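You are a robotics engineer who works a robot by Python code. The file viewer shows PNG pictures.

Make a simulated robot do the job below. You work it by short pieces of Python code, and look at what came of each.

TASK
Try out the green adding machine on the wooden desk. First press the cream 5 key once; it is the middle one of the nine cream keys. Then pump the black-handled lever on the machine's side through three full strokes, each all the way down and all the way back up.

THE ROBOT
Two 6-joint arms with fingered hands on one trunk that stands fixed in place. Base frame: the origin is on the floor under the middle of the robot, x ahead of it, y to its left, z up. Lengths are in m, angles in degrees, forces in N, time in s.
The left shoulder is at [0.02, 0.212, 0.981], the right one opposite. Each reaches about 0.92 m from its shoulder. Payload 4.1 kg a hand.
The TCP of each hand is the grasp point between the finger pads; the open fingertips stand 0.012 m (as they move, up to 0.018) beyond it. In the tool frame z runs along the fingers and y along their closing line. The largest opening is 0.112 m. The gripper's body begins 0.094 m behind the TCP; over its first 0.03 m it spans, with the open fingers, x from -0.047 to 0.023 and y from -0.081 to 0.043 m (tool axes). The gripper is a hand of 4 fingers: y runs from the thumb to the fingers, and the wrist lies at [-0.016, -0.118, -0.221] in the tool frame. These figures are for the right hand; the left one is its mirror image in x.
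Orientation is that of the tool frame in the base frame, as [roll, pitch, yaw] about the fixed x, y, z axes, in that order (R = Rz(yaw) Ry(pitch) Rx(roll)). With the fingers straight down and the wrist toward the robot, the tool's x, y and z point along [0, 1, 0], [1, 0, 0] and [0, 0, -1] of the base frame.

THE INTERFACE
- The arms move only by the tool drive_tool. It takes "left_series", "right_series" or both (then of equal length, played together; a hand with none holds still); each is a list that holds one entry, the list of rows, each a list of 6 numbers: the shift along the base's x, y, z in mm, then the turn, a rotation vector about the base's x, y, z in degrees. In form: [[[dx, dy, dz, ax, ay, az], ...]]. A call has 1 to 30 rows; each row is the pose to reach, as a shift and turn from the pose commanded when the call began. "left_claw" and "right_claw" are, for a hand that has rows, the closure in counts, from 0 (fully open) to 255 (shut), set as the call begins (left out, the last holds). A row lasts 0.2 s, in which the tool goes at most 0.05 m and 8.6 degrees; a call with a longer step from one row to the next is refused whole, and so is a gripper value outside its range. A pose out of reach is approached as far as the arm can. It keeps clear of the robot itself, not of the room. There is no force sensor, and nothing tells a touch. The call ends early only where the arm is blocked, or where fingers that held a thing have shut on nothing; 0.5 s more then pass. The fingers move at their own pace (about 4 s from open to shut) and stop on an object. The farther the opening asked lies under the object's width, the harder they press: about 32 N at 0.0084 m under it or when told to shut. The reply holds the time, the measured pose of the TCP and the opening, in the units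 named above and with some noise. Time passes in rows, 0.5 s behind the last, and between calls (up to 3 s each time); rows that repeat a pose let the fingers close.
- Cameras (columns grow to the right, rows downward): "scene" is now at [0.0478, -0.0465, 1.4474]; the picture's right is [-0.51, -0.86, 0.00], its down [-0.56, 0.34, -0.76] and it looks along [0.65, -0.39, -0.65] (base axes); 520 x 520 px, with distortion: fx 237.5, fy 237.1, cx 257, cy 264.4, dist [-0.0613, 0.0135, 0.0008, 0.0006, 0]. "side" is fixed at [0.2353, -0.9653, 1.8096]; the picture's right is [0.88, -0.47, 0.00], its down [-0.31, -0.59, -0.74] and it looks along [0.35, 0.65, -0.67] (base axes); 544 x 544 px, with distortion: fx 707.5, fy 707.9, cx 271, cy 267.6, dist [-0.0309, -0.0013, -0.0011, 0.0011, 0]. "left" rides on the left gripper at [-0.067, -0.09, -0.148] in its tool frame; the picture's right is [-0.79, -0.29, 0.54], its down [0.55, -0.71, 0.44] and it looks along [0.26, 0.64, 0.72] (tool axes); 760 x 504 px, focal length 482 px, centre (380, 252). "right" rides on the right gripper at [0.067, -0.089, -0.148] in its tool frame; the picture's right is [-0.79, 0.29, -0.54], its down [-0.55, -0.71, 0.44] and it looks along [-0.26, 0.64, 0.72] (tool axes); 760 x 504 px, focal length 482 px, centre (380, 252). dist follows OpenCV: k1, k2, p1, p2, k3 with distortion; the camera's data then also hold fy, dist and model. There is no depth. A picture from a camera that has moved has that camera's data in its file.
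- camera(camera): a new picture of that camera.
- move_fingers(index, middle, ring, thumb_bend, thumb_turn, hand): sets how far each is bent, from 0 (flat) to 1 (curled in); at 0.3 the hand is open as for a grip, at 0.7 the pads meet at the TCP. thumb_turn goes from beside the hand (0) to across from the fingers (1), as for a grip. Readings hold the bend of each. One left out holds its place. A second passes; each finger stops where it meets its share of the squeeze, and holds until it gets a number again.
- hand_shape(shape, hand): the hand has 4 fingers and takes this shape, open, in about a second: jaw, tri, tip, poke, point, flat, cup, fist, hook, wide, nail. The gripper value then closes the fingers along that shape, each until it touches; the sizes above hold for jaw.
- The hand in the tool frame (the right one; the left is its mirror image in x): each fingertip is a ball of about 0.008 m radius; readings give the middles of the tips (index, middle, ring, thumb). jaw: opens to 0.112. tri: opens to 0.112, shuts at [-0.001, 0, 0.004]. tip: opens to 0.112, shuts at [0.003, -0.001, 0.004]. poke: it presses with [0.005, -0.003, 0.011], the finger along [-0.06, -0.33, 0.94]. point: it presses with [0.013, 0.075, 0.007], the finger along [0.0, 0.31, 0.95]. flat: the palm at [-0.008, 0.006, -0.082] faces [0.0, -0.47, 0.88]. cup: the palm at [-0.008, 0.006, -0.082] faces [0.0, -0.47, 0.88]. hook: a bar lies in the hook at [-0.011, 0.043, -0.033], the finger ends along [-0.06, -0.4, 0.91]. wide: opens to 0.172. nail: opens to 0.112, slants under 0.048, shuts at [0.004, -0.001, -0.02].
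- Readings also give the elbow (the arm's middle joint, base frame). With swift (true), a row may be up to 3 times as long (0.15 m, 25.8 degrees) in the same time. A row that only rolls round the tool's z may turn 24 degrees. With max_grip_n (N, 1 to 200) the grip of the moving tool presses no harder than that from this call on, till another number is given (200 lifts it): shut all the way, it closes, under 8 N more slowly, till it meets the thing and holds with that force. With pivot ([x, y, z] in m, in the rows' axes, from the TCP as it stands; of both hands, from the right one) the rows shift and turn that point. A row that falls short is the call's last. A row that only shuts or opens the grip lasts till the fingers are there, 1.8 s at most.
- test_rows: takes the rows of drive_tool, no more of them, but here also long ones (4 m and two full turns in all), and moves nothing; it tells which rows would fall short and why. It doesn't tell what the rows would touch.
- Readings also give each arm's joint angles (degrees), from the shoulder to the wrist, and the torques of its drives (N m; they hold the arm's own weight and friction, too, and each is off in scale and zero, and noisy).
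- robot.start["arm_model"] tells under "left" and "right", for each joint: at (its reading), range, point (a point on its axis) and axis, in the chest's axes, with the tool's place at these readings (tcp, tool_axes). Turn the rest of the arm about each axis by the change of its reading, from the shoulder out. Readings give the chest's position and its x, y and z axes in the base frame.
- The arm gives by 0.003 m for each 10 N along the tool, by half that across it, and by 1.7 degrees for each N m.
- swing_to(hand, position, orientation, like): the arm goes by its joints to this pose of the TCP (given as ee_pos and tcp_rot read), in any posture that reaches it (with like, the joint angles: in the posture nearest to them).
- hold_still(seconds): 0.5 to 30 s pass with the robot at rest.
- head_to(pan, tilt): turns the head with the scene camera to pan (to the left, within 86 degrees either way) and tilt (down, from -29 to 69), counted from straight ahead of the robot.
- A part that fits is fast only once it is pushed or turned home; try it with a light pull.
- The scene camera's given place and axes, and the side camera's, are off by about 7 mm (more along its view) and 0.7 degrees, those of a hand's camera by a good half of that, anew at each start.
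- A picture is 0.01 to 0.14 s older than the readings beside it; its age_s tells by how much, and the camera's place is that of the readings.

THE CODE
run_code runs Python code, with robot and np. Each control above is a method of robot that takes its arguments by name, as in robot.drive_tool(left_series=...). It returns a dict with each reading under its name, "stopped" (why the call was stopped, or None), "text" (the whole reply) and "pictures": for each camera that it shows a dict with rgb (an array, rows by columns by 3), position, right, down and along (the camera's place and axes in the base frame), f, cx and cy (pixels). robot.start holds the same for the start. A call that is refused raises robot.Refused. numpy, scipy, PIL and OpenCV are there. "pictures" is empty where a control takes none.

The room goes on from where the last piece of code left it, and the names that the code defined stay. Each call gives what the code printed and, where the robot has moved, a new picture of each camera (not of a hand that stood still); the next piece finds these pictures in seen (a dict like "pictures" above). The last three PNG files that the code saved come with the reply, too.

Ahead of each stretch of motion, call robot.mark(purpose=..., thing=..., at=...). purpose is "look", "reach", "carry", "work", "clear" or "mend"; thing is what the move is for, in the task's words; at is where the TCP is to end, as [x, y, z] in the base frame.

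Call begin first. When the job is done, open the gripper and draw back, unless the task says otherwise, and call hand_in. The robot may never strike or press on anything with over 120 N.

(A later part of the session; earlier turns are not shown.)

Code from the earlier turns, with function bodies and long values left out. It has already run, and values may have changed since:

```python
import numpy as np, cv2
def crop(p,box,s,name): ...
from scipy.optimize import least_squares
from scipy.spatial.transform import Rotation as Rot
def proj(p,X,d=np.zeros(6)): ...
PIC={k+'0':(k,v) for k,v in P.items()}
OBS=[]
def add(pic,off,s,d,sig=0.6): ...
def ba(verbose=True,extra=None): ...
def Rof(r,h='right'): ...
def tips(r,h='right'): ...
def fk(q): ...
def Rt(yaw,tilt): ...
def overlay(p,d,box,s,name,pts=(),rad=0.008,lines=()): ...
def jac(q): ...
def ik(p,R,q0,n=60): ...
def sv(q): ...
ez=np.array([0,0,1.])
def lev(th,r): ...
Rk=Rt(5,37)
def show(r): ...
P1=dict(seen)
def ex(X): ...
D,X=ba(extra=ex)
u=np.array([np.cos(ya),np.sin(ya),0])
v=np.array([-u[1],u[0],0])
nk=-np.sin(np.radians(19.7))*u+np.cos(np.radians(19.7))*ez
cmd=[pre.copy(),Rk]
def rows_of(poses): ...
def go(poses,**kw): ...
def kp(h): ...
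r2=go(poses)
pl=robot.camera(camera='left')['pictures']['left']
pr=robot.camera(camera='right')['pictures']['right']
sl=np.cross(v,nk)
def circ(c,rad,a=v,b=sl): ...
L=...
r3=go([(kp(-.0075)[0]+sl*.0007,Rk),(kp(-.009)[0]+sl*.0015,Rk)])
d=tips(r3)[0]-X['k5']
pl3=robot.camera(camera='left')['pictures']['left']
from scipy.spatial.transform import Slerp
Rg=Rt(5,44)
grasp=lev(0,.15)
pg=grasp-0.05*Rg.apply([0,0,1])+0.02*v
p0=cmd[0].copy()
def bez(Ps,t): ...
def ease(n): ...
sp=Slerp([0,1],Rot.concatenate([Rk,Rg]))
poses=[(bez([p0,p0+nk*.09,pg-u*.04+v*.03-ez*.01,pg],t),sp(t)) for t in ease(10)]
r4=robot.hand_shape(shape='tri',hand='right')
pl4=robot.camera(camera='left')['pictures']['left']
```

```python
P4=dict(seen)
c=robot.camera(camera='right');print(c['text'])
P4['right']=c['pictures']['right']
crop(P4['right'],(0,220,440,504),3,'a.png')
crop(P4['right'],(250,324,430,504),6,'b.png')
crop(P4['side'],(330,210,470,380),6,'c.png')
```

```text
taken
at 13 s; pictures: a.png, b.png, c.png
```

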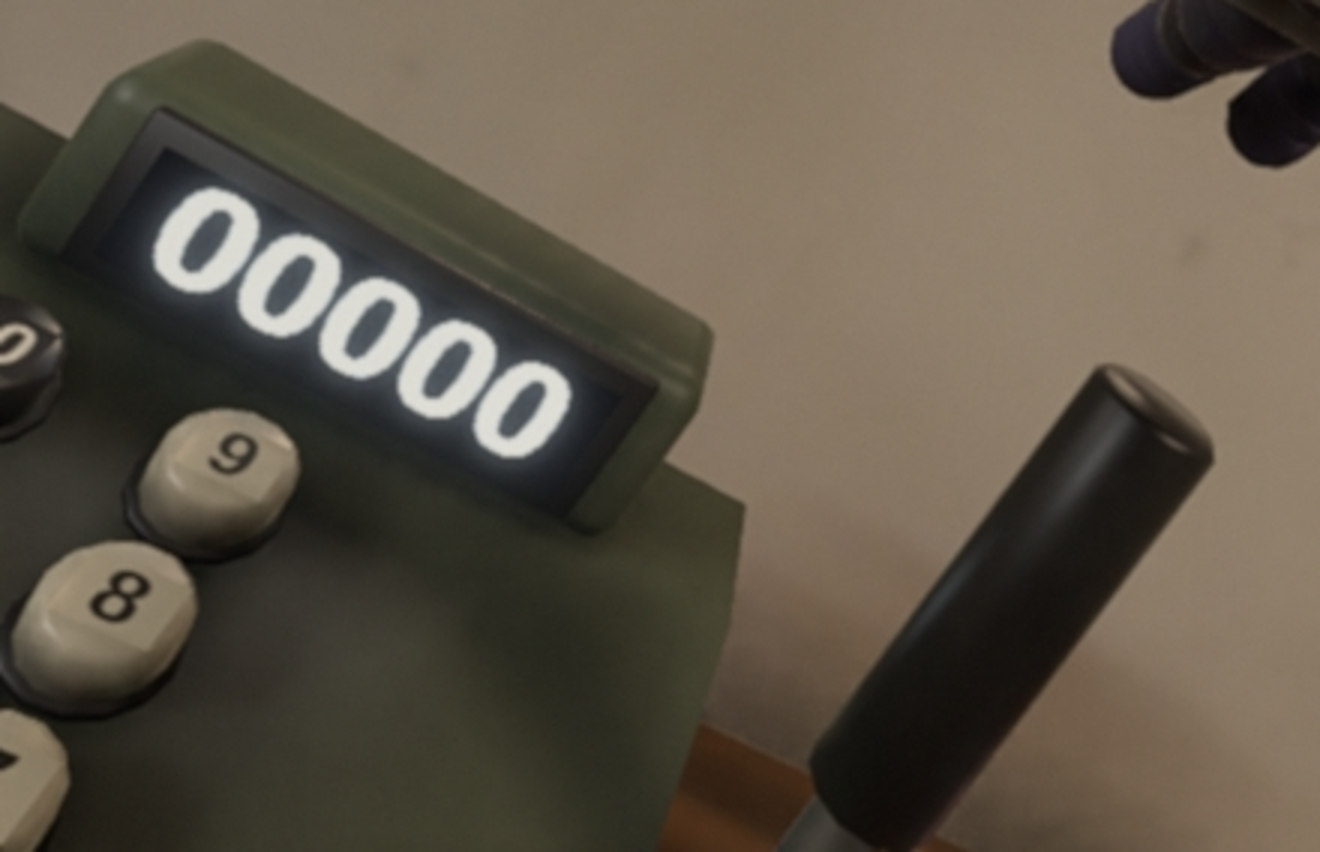

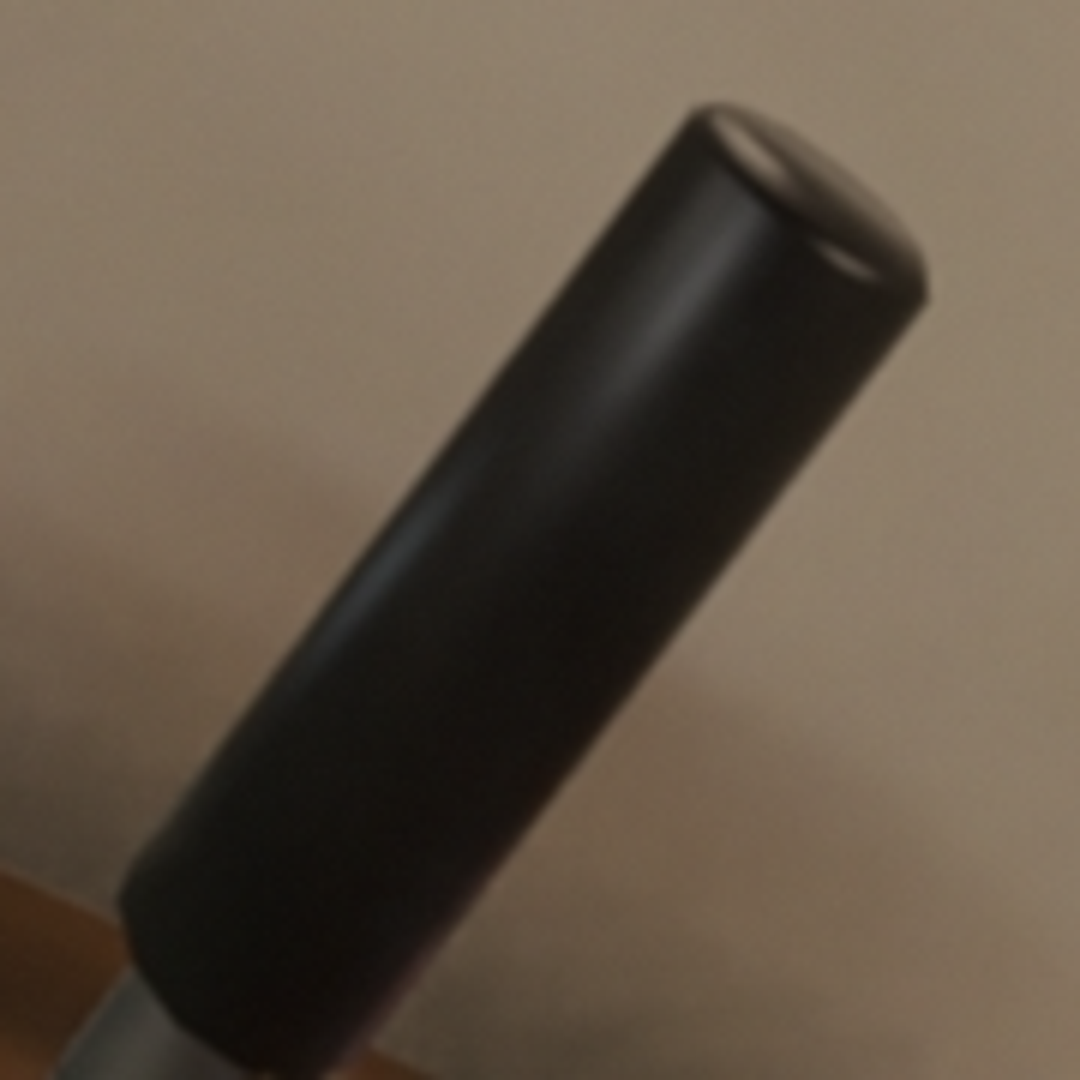

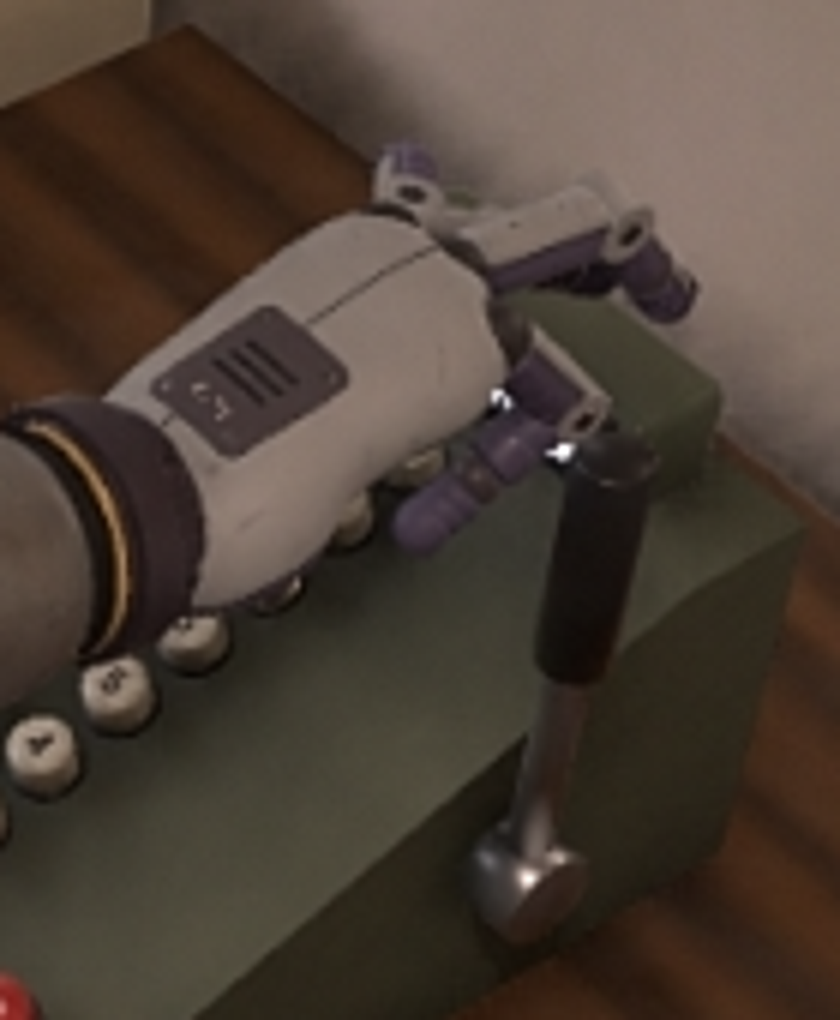

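```python
PIC['right4']=('right',P4['right']);PIC['right2']=('right',pr)
add('right4',(0,220),3,dict(k9=(233,453),k8=(120,597),BRt=(745,507),MRt=(730,625)),1.0)
add('right4',(250,324),6,dict(Htop=(817,195),Hbot=(222,985)),1.0)
add('right2',(220,220),5,dict(k4=(621,880),k6=(716,351),k7=(750,158),b4=(135,610),b5=(254,320),b6=(349,111)),1.5)
D,X=ba(extra=ex,verbose=False)
for n in ('Htop','Hbot','hub','BRt','MRt','FRt','FRb','k5'):print(n,X[n])
print(D)
r=robot.hold_still(seconds=0.5);show(r)
```

```text
code3:43: RuntimeWarning: invalid value encountered in sqrt
  cov=np.linalg.inv(s.jac.T@s.jac);_,S=un(np.sqrt(np.diag(cov)))
Htop [ 0.6755 -0.2613  1.1001]
Hbot [ 0.7331 -0.2797  1.0381]
hub [-2575187.6054   -17020.2583  2143720.1105]
BRt [ 1.1577 -0.2887  0.795 ]
MRt [ 0.8386 -0.2782  0.9707]
FRt [ 0.6221 -0.2908  0.8777]
FRb [ 0.6243 -0.2864  0.8348]
k5 [ 0.7159 -0.2016  0.9338]
{'scene': array([ 0.1149, -0.1003,  0.126 ,  0.1461,  0.2099,  0.0265]), 'side': array([-0.5417, -0.1408,  0.5086,  0.1722, -0.5555,  0.104 ]), 'left': array([ 0.1454, -0.1664, -0.0451,  0.3108,  0.278 , -0.0439]), 'right': array([ 0.009 , -0.0511, -0.0307,  0.0734,  0.1083,  0.0432])}
t 15.5 stopped None
   ee_pos [0.8366, -0.3295, 1.0191]
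   tcp_rot [136.3, 0.0, 95.2]
   grip_width 0.0478
   bend [0.28, 0.3, 0.94, 0.0, 0.0]
   fingertips [[0.012, 0.0659, 0.0029], [-0.0109, 0.0641, 0.0043], [-0.0275, -0.0203, -0.0446], [0.0478, 0.0458, -0.0401]]
   joint angles [4.9, 48.8, 0.0, 64.9, -26.4, -14.7, 4.1]
   joint torques [-8.7, -23.16, -0.11, -6.91, -0.94, -1.66, 0.13]
at 16 s; pictures: scene, side
```

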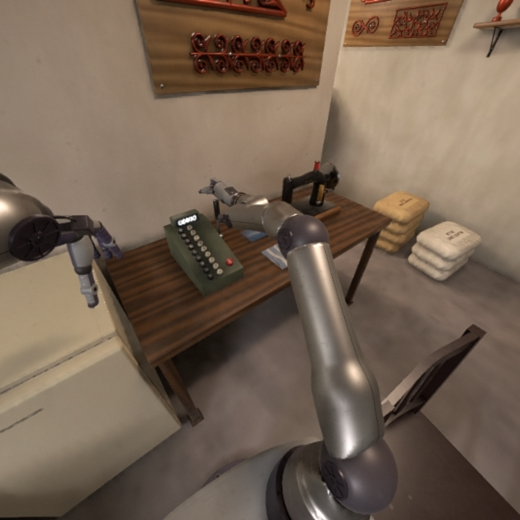

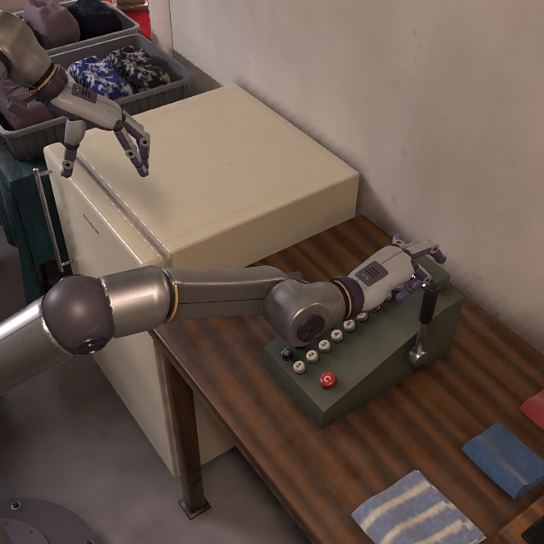

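```python
def ray(p,uv,d=np.zeros(6)):
    K=np.array([[p['f'],0,p['cx']],[0,p.get('fy',p['f']),p['cy']],[0,0,1]])
    x=cv2.undistortPoints(np.array([[uv]],float),K,np.array(p.get('dist',np.zeros(5))))[0,0]
    R=np.array([p['right'],p['down'],p['along']]);c=Rot.from_rotvec(d[3:]).inv().apply([x[0],x[1],1])
    w=c@R;return p['position']+d[:3]@R,w/np.linalg.norm(w)
def tri(rs):
    A=sum(np.eye(3)-np.outer(w,w) for o,w in rs);b=sum((np.eye(3)-np.outer(w,w))@o for o,w in rs);return np.linalg.solve(A,b)
def ba(extra=None):
    names=sorted({o[1] for o in OBS if sum(q[1]==o[1] for q in OBS)>1})
    cams=['scene','side','left','right'];rp=[k for k in PIC if k.startswith('right')]
    sg={'scene':[.006,.006,.009]+[np.radians(.6)]*3,'side':[.006,.006,.009]+[np.radians(.6)]*3,'left':[.003]*3+[np.radians(.35)]*3,'right':[.003]*3+[np.radians(.35)]*3}
    for k in rp: sg[k]=[.0004]*3+[np.radians(.08)]*3
    cams+=rp;N=6*len(cams)
    def un(x): return {c:x[6*i:6*i+6] for i,c in enumerate(cams)},{n:x[N+3*i:N+3+3*i] for i,n in enumerate(names)}
    def res(x):
        D,X=un(x);r=[]
        for c in cams:r+=list(D[c]/sg[c])
        for pic,n,uv,s in OBS:
            if n in X:
                c,p=PIC[pic];r+=list((proj(p,X[n],D[c]+D.get(pic,0))-uv)/s)
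        if extra: r+=list(extra(X))
        return np.array(r)
    x0=np.r_[np.zeros(N),np.concatenate([tri([ray(PIC[o[0]][1],o[2]) for o in OBS if o[1]==n]) for n in names])]
    s=least_squares(res,x0,x_scale=0.01);print('rms',np.sqrt(np.mean(s.fun**2)),'max',abs(s.fun).max())
    return un(s.x)
D,X=ba(extra=ex)
for n in ('Htop','Hbot','hub','BRt','MRt','FRt','FRb','k5'):print(n,X[n],'uv',X[n]@u,X[n]@v)
ps=robot.camera(camera='scene')['pictures']['scene'];prr=robot.camera(camera='right')['pictures']['right'];pd=robot.camera(camera='side')['pictures']['side']
crop(ps,(185,165,285,245),11,'a.png');crop(prr,(310,100,640,400),3,'b.png');crop(pd,(360,220,460,320),10,'c.png')
```

```text
rms 0.30317611264617045 max 1.3929402149431926
Htop [ 0.8738 -0.3471  1.0114] uv 0.8237142049298172 -0.45326424635047
Hbot [ 0.8749 -0.3468  0.9305] uv 0.8248358853391176 -0.4531635370763192
hub [ 0.8753 -0.3474  0.8345] uv 0.8252097755323204 -0.4537432265017139
BRt [ 0.9909 -0.3169  0.9064] uv 0.9436982688868282 -0.4378961740043033
MRt [ 0.9447 -0.3232  0.9057] uv 0.8970723118099025 -0.4384588968464657
FRt [ 0.674  -0.3568  0.8082] uv 0.6242921986993102 -0.4380697176832175
FRb [ 0.6737 -0.3566  0.758 ] uv 0.6240389177581868 -0.43778967142167413
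k5 [ 0.7894 -0.2457  0.8706] uv 0.7526405409501887 -0.3421451935693988
at 18 s; pictures: a.png, b.png, c.png
```

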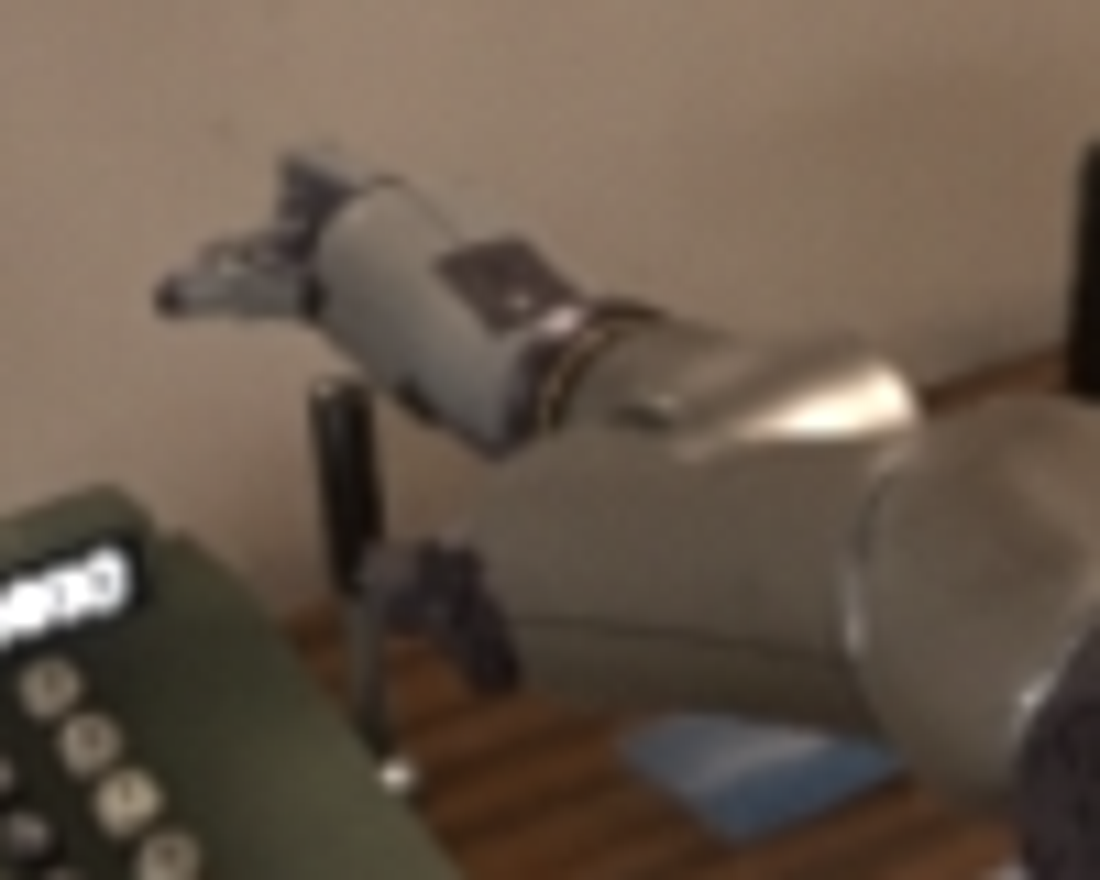

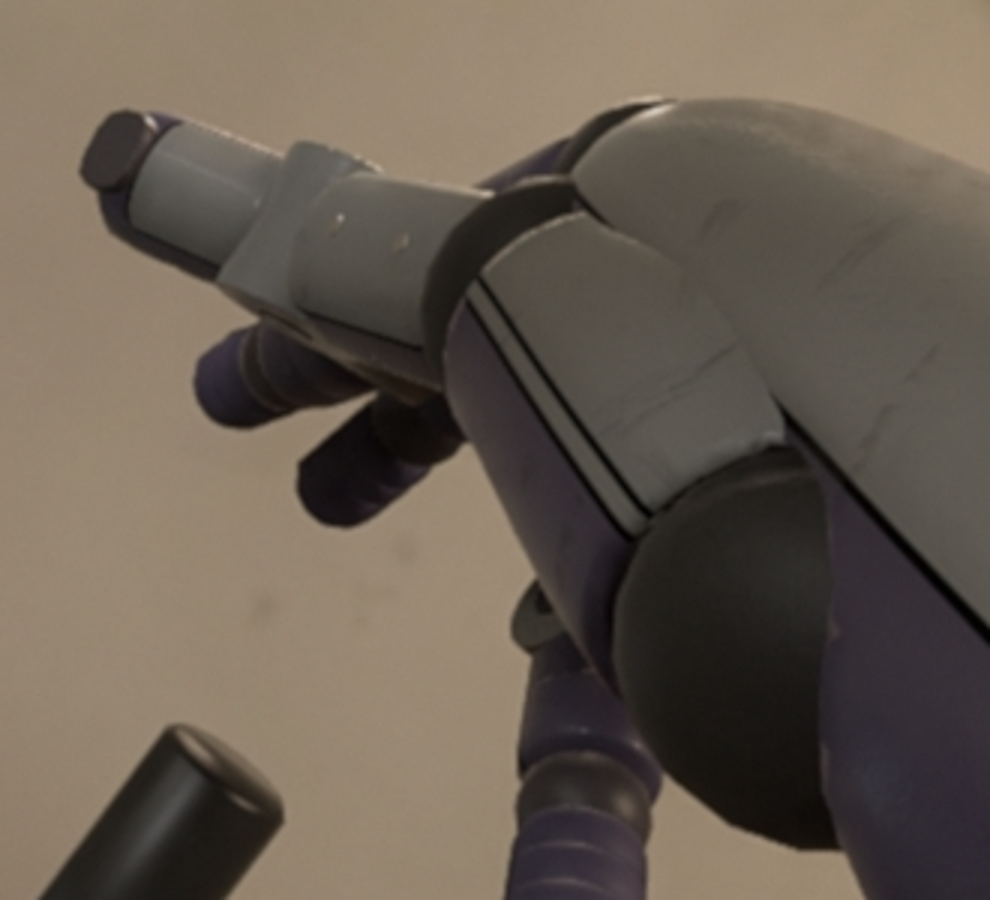

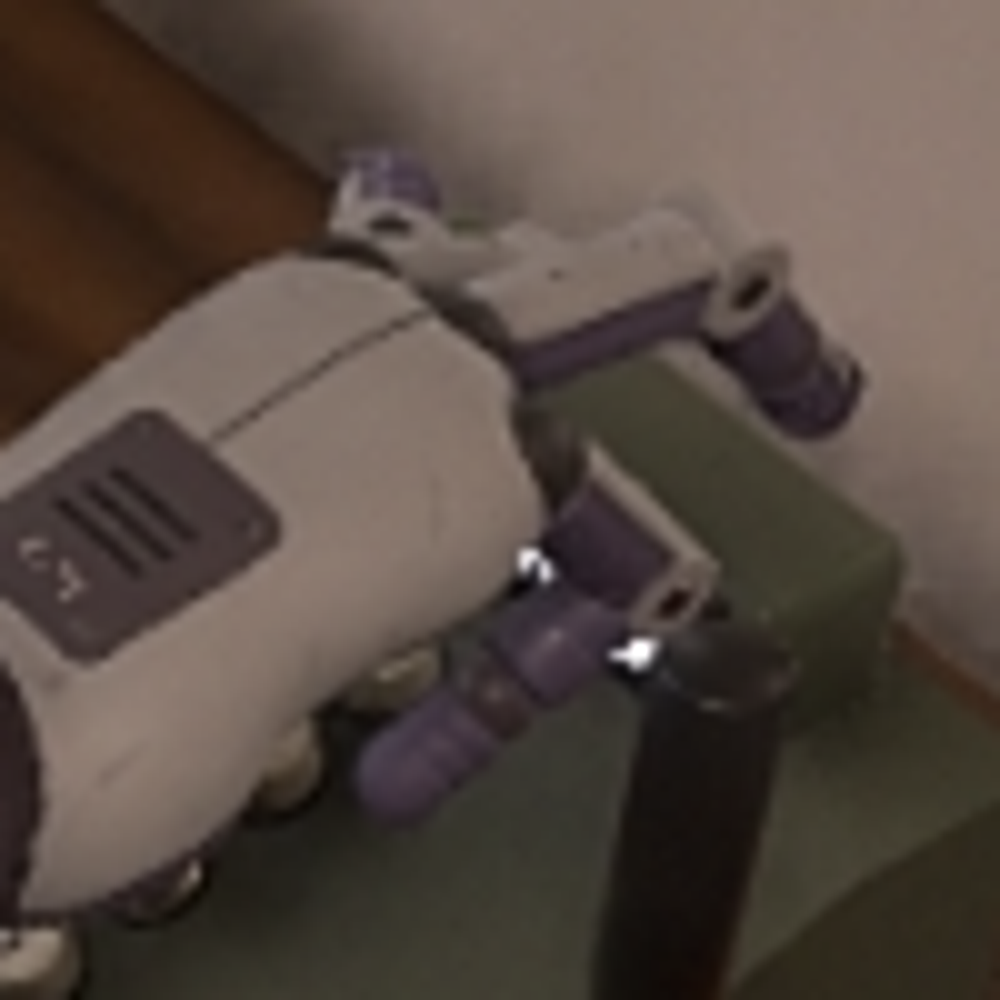

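```python
r=robot.move_fingers(hand='right',thumb_bend=0.0,thumb_turn=1.0);show(r);print(r['text'][:200])
```

```text
t 21.5 stopped None
   ee_pos [0.8366, -0.3295, 1.0191]
   tcp_rot [136.2, 0.0, 95.3]
   grip_width 0.1294
   bend [0.3, 0.3, 0.94, 0.32, 0.28]
   fingertips [[0.0118, 0.0635, 0.0033], [-0.0109, 0.0641, 0.0043], [-0.0275, -0.0203, -0.0446], [0.0977, -0.0438, -0.0399]]
   joint angles [4.9, 48.8, 0.0, 65.0, -26.5, -14.7, 4.1]
   joint torques [-8.54, -22.96, -0.03, -6.65, -0.96, -1.7, 0.16]
time_s: 21.5
left_ee_pos: [0.462, 0.042, 1.1369]
left_tcp_rot: [180.0, 0.0, 69.4]
left_grip_width: 0.1116
left_shape: jaw
left_bend: [0.3, 0.3, 0.3, 0.3, 0.97]
left_fingertips: [[-0.012, 0.0636, 0.003
at 22 s; pictures: scene, right, side
```

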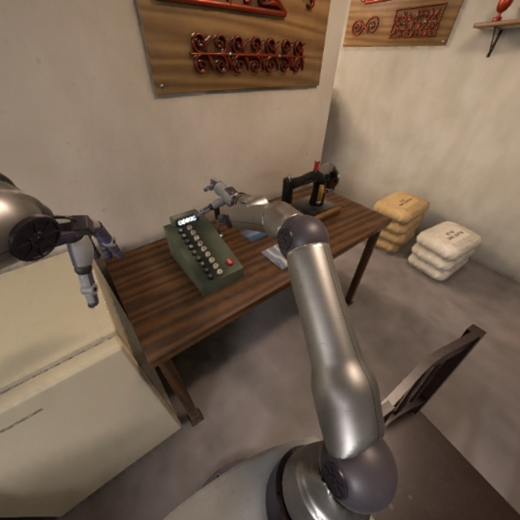

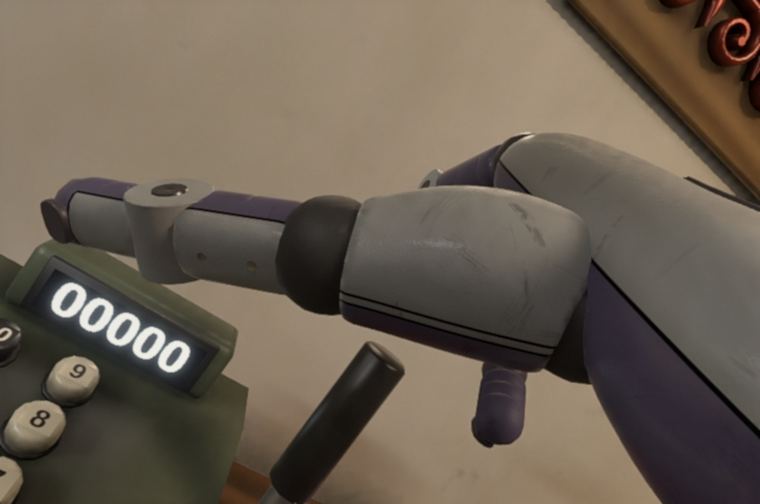

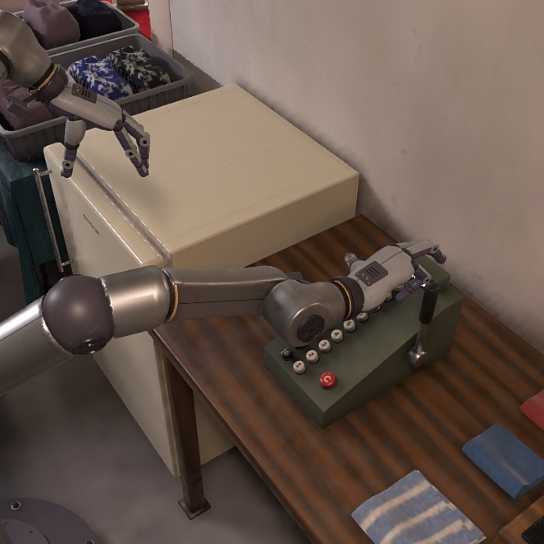

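```python
r=robot.hand_shape(shape='tri',hand='right');show(r)
```

```text
t 22.4 stopped None
   ee_pos [0.8366, -0.3295, 1.0191]
   tcp_rot [136.3, 0.0, 95.2]
   grip_width 0.1075
   bend [0.3, 0.3, 0.94, 0.33, 0.96]
   fingertips [[0.0119, 0.0632, 0.0036], [-0.0109, 0.0641, 0.0043], [-0.0275, -0.0203, -0.0446], [0.0022, -0.0651, 0.0017]]
   joint angles [4.9, 48.8, 0.0, 64.9, -26.5, -14.7, 4.1]
   joint torques [-8.7, -23.18, -0.41, -6.93, -0.82, -1.53, 0.05]
at 22 s; pictures: scene, right, side
```

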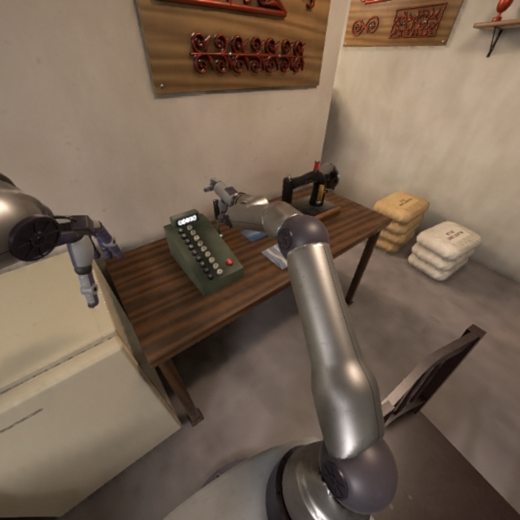

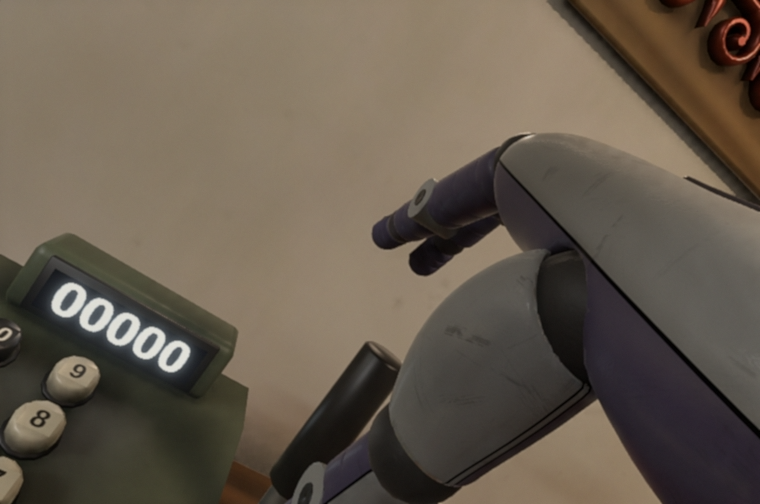

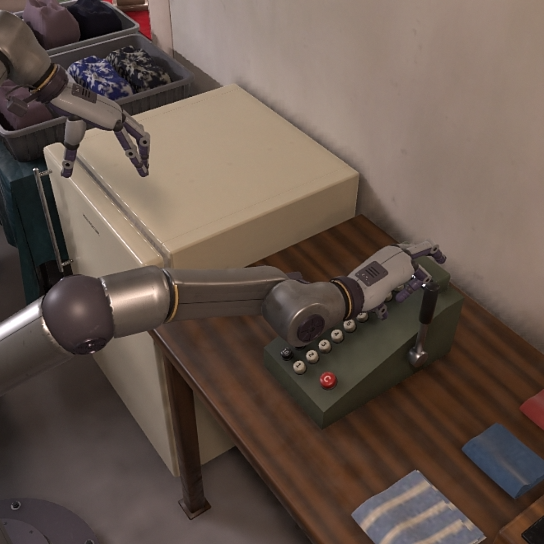

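```python
hub=np.array([.8748,-.3472,.833])
pin=np.array([-0.001,0,0.004]);RC=0.148
def gp(th,tilt=None,rc=None):
    R=Rt(5+2*min(max(th,0),30)/30, 44+ (68-44)*min(max(th,0),70)/70 if tilt is None else tilt)
    return lev(th,RC if rc is None else rc)-R.apply(pin),R
g0=gp(0)[0];p0=cmd[0].copy()
poses=[(bez([p0,g0-0.035*Rg.apply([0,0,1]),g0],t),Rg) for t in ease(7)]
robot.mark(purpose='reach',thing='black-handled lever',at=g0.tolist())
r5=go(poses,right_claw=110)
def rel(r):
    for n,t in zip('imrt',tips(r)):
        d=t-hub;print('   ',n,'ang %.1f r %.4f lat %.4f'%(np.degrees(np.arctan2(-d@u,d[2])),np.hypot(d@u,d[2]),d@v))
rel(r5)
def look(th=None):
    global ps,pd,prr,pll
    ps,pd,prr,pll=[robot.camera(camera=c)['pictures'][c] for c in ('scene','side','right','left')]
    L=[[lev(a,.165),lev(a,.179)] for a in range(0,91,10)]+[[lev(a,.179) for a in range(0,91,5)]]
    if th is not None:L+=[[hub,lev(th,.179)]]
    overlay(pd,D['side'],(290,220,470,420),6,'a.png',lines=L)
    overlay(pll,D['left'],(360,0,700,160),4,'b.png',lines=L)
    crop(prr,(240,180,600,504),3,'c.png')
look()
```

```text
t 24.2 stopped None
   ee_pos [0.8708, -0.347, 0.9838]
   tcp_rot [136.3, 0.0, 95.2]
   grip_width 0.0618
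   bend [0.47, 0.48, 0.94, 0.48, 1.0]
   fingertips [[0.01, 0.0397, 0.0039], [-0.0108, 0.039, 0.0046], [-0.0275, -0.0203, -0.0446], [0.0002, -0.0395, 0.003]]
   joint angles [8.2, 58.9, 0.0, 52.0, -43.9, -14.0, 20.8]
   joint torques [-9.32, -24.83, -0.31, -6.77, -0.67, -1.62, 0.04]
   err mm [-1.1448 -0.554  -0.0774] deg [-0.0267  0.2988  0.2   ]
    i ang -9.0 r 0.1776 lat 0.0096
    m ang -8.8 r 0.1765 lat -0.0112
    r ang 16.6 r 0.1764 lat -0.0252
    t ang 14.1 r 0.1251 lat 0.0018
at 24 s; pictures: scene, right, side, a.png, b.png, c.png
```

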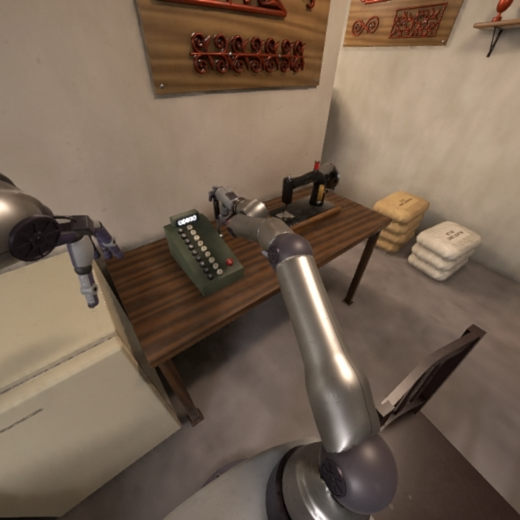

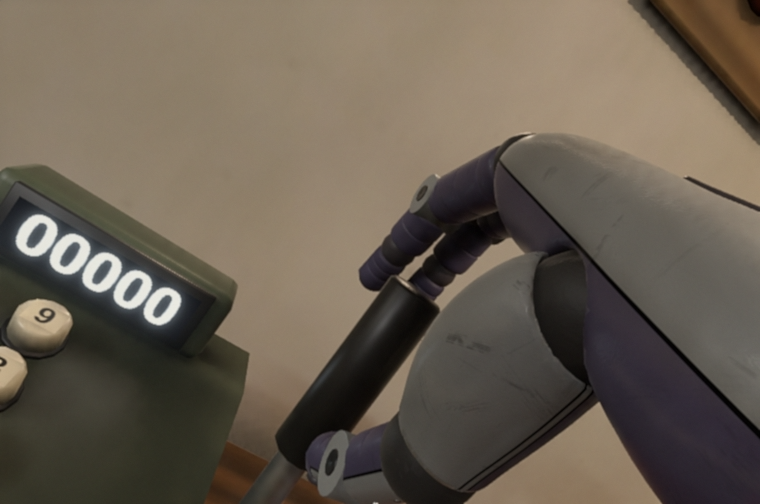

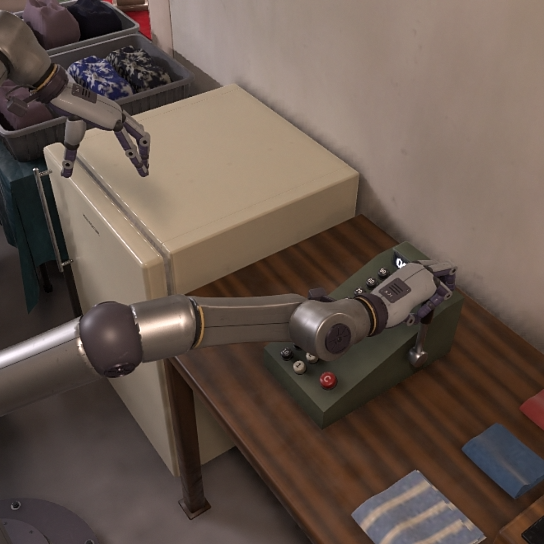

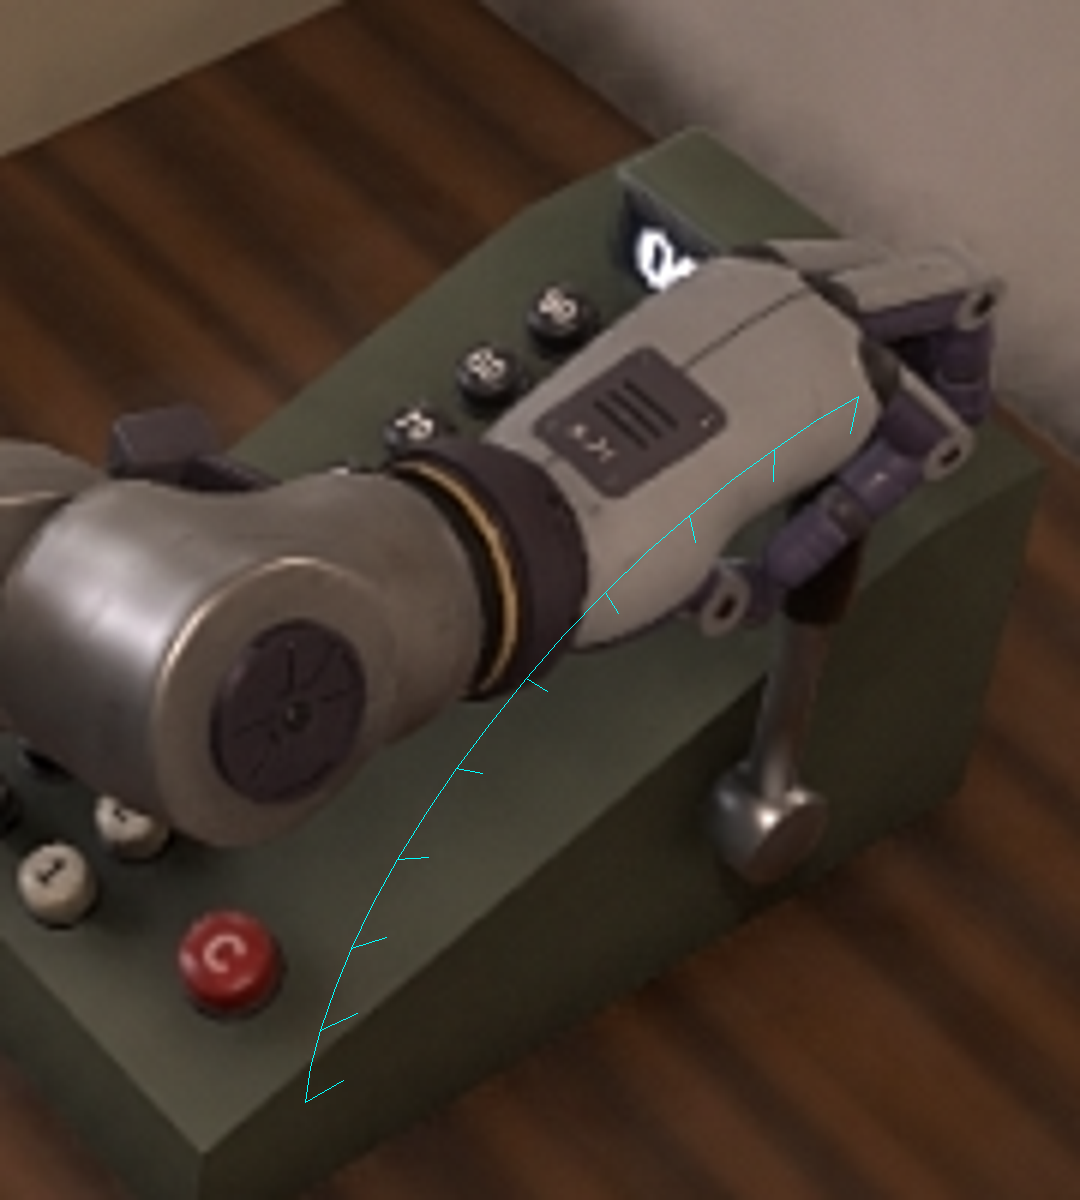

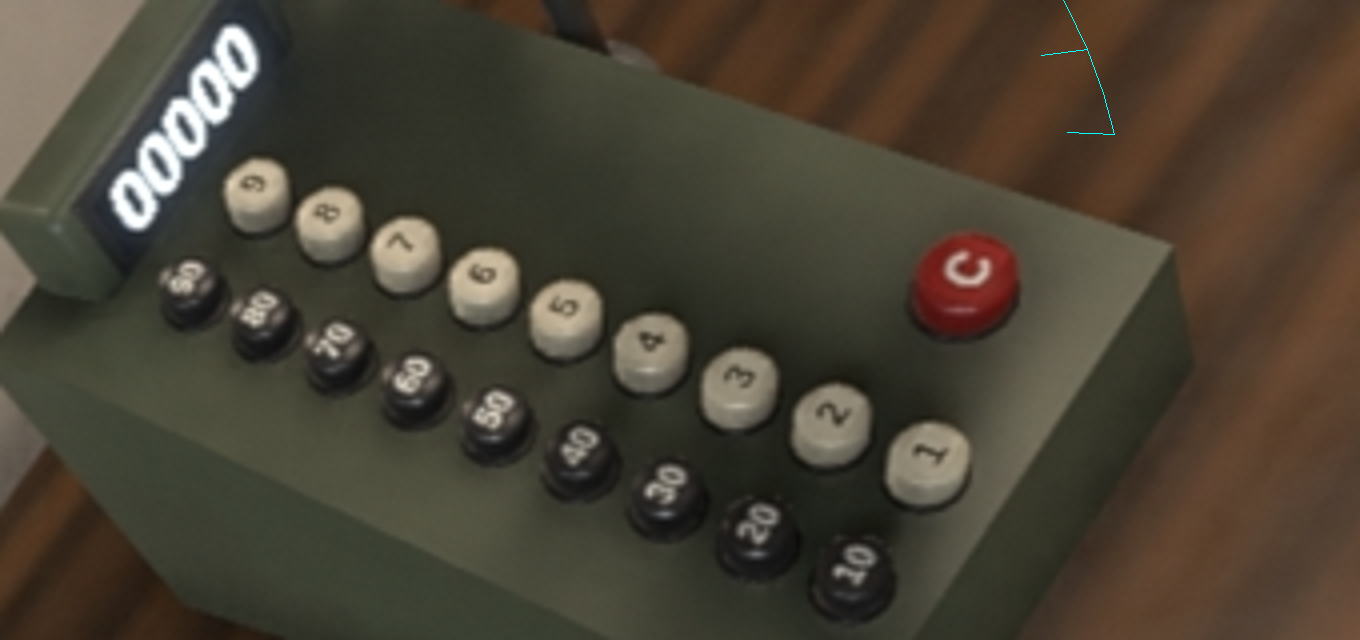

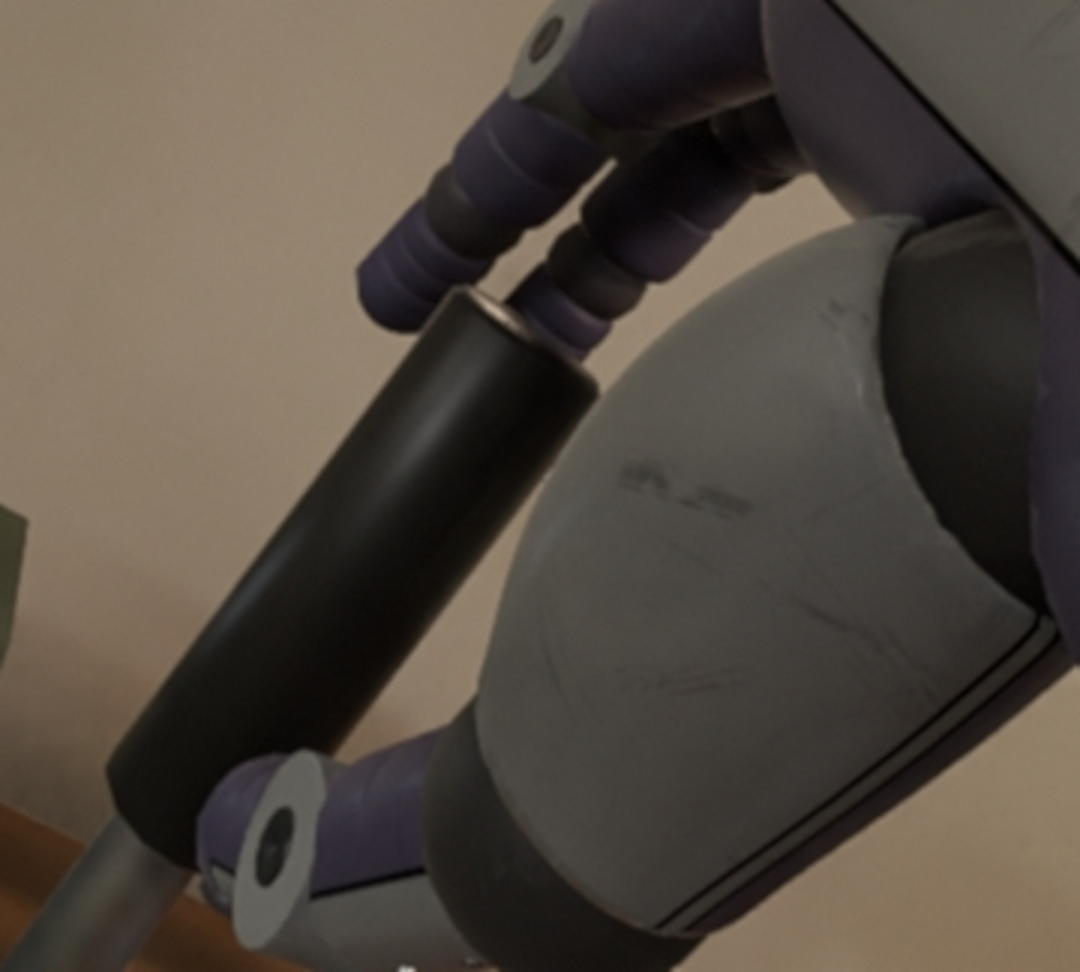

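```python
r6=go([gp(0)],right_claw=255,max_grip_n=12);rel(r6)
def hl(th):
    ax=(lev(th,1)-hub);b=np.cross(ax,v)
    return [circ(lev(th,.178),.011,v,b),circ(lev(th,.098),.011,v,b),[hub,lev(th,.178)]]
def look(r,th):
    global ps,pd,prr,pll
    ps,pd,prr,pll=[robot.camera(camera=c)['pictures'][c] for c in ('scene','side','right','left')]
    L=[[lev(a,.165),lev(a,.179)] for a in range(0,91,10)]+[[hub,lev(th,.179)]]
    overlay(pd,D['side'],(290,220,470,420),5,'a.png',lines=L)
    overlay(pll,D['left'],(360,0,700,160),4,'b.png',lines=L)
    overlay(prr,D['right'],(180,130,600,504),3,'c.png',tips(r)[[0,1,3]],lines=hl(th))
look(r6,0)
```

```text
t 26.1 stopped None
   ee_pos [0.8705, -0.3469, 0.9835]
   tcp_rot [136.6, 0.1, 95.0]
   grip_width 0.0367
   bend [0.55, 0.61, 0.97, 0.56, 1.0]
   fingertips [[0.0089, 0.0287, 0.0035], [-0.0101, 0.0203, 0.0035], [-0.0269, -0.0236, -0.0522], [-0.0004, -0.0269, 0.0033]]
   joint angles [8.2, 58.8, 0.0, 52.0, -44.3, -13.7, 21.3]
   joint torques [-9.46, -24.93, -0.23, -7.0, -0.81, -1.57, 0.15]
   err mm [-1.4448 -0.454  -0.3774] deg [-0.1519  0.589  -0.0005]
    i ang -6.6 r 0.1688 lat 0.0089
    m ang -4.4 r 0.1624 lat -0.0099
    r ang 18.7 r 0.1818 lat -0.0240
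    t ang 9.4 r 0.1314 lat 0.0010
at 26 s; pictures: scene, right, side, a.png, b.png, c.png
```

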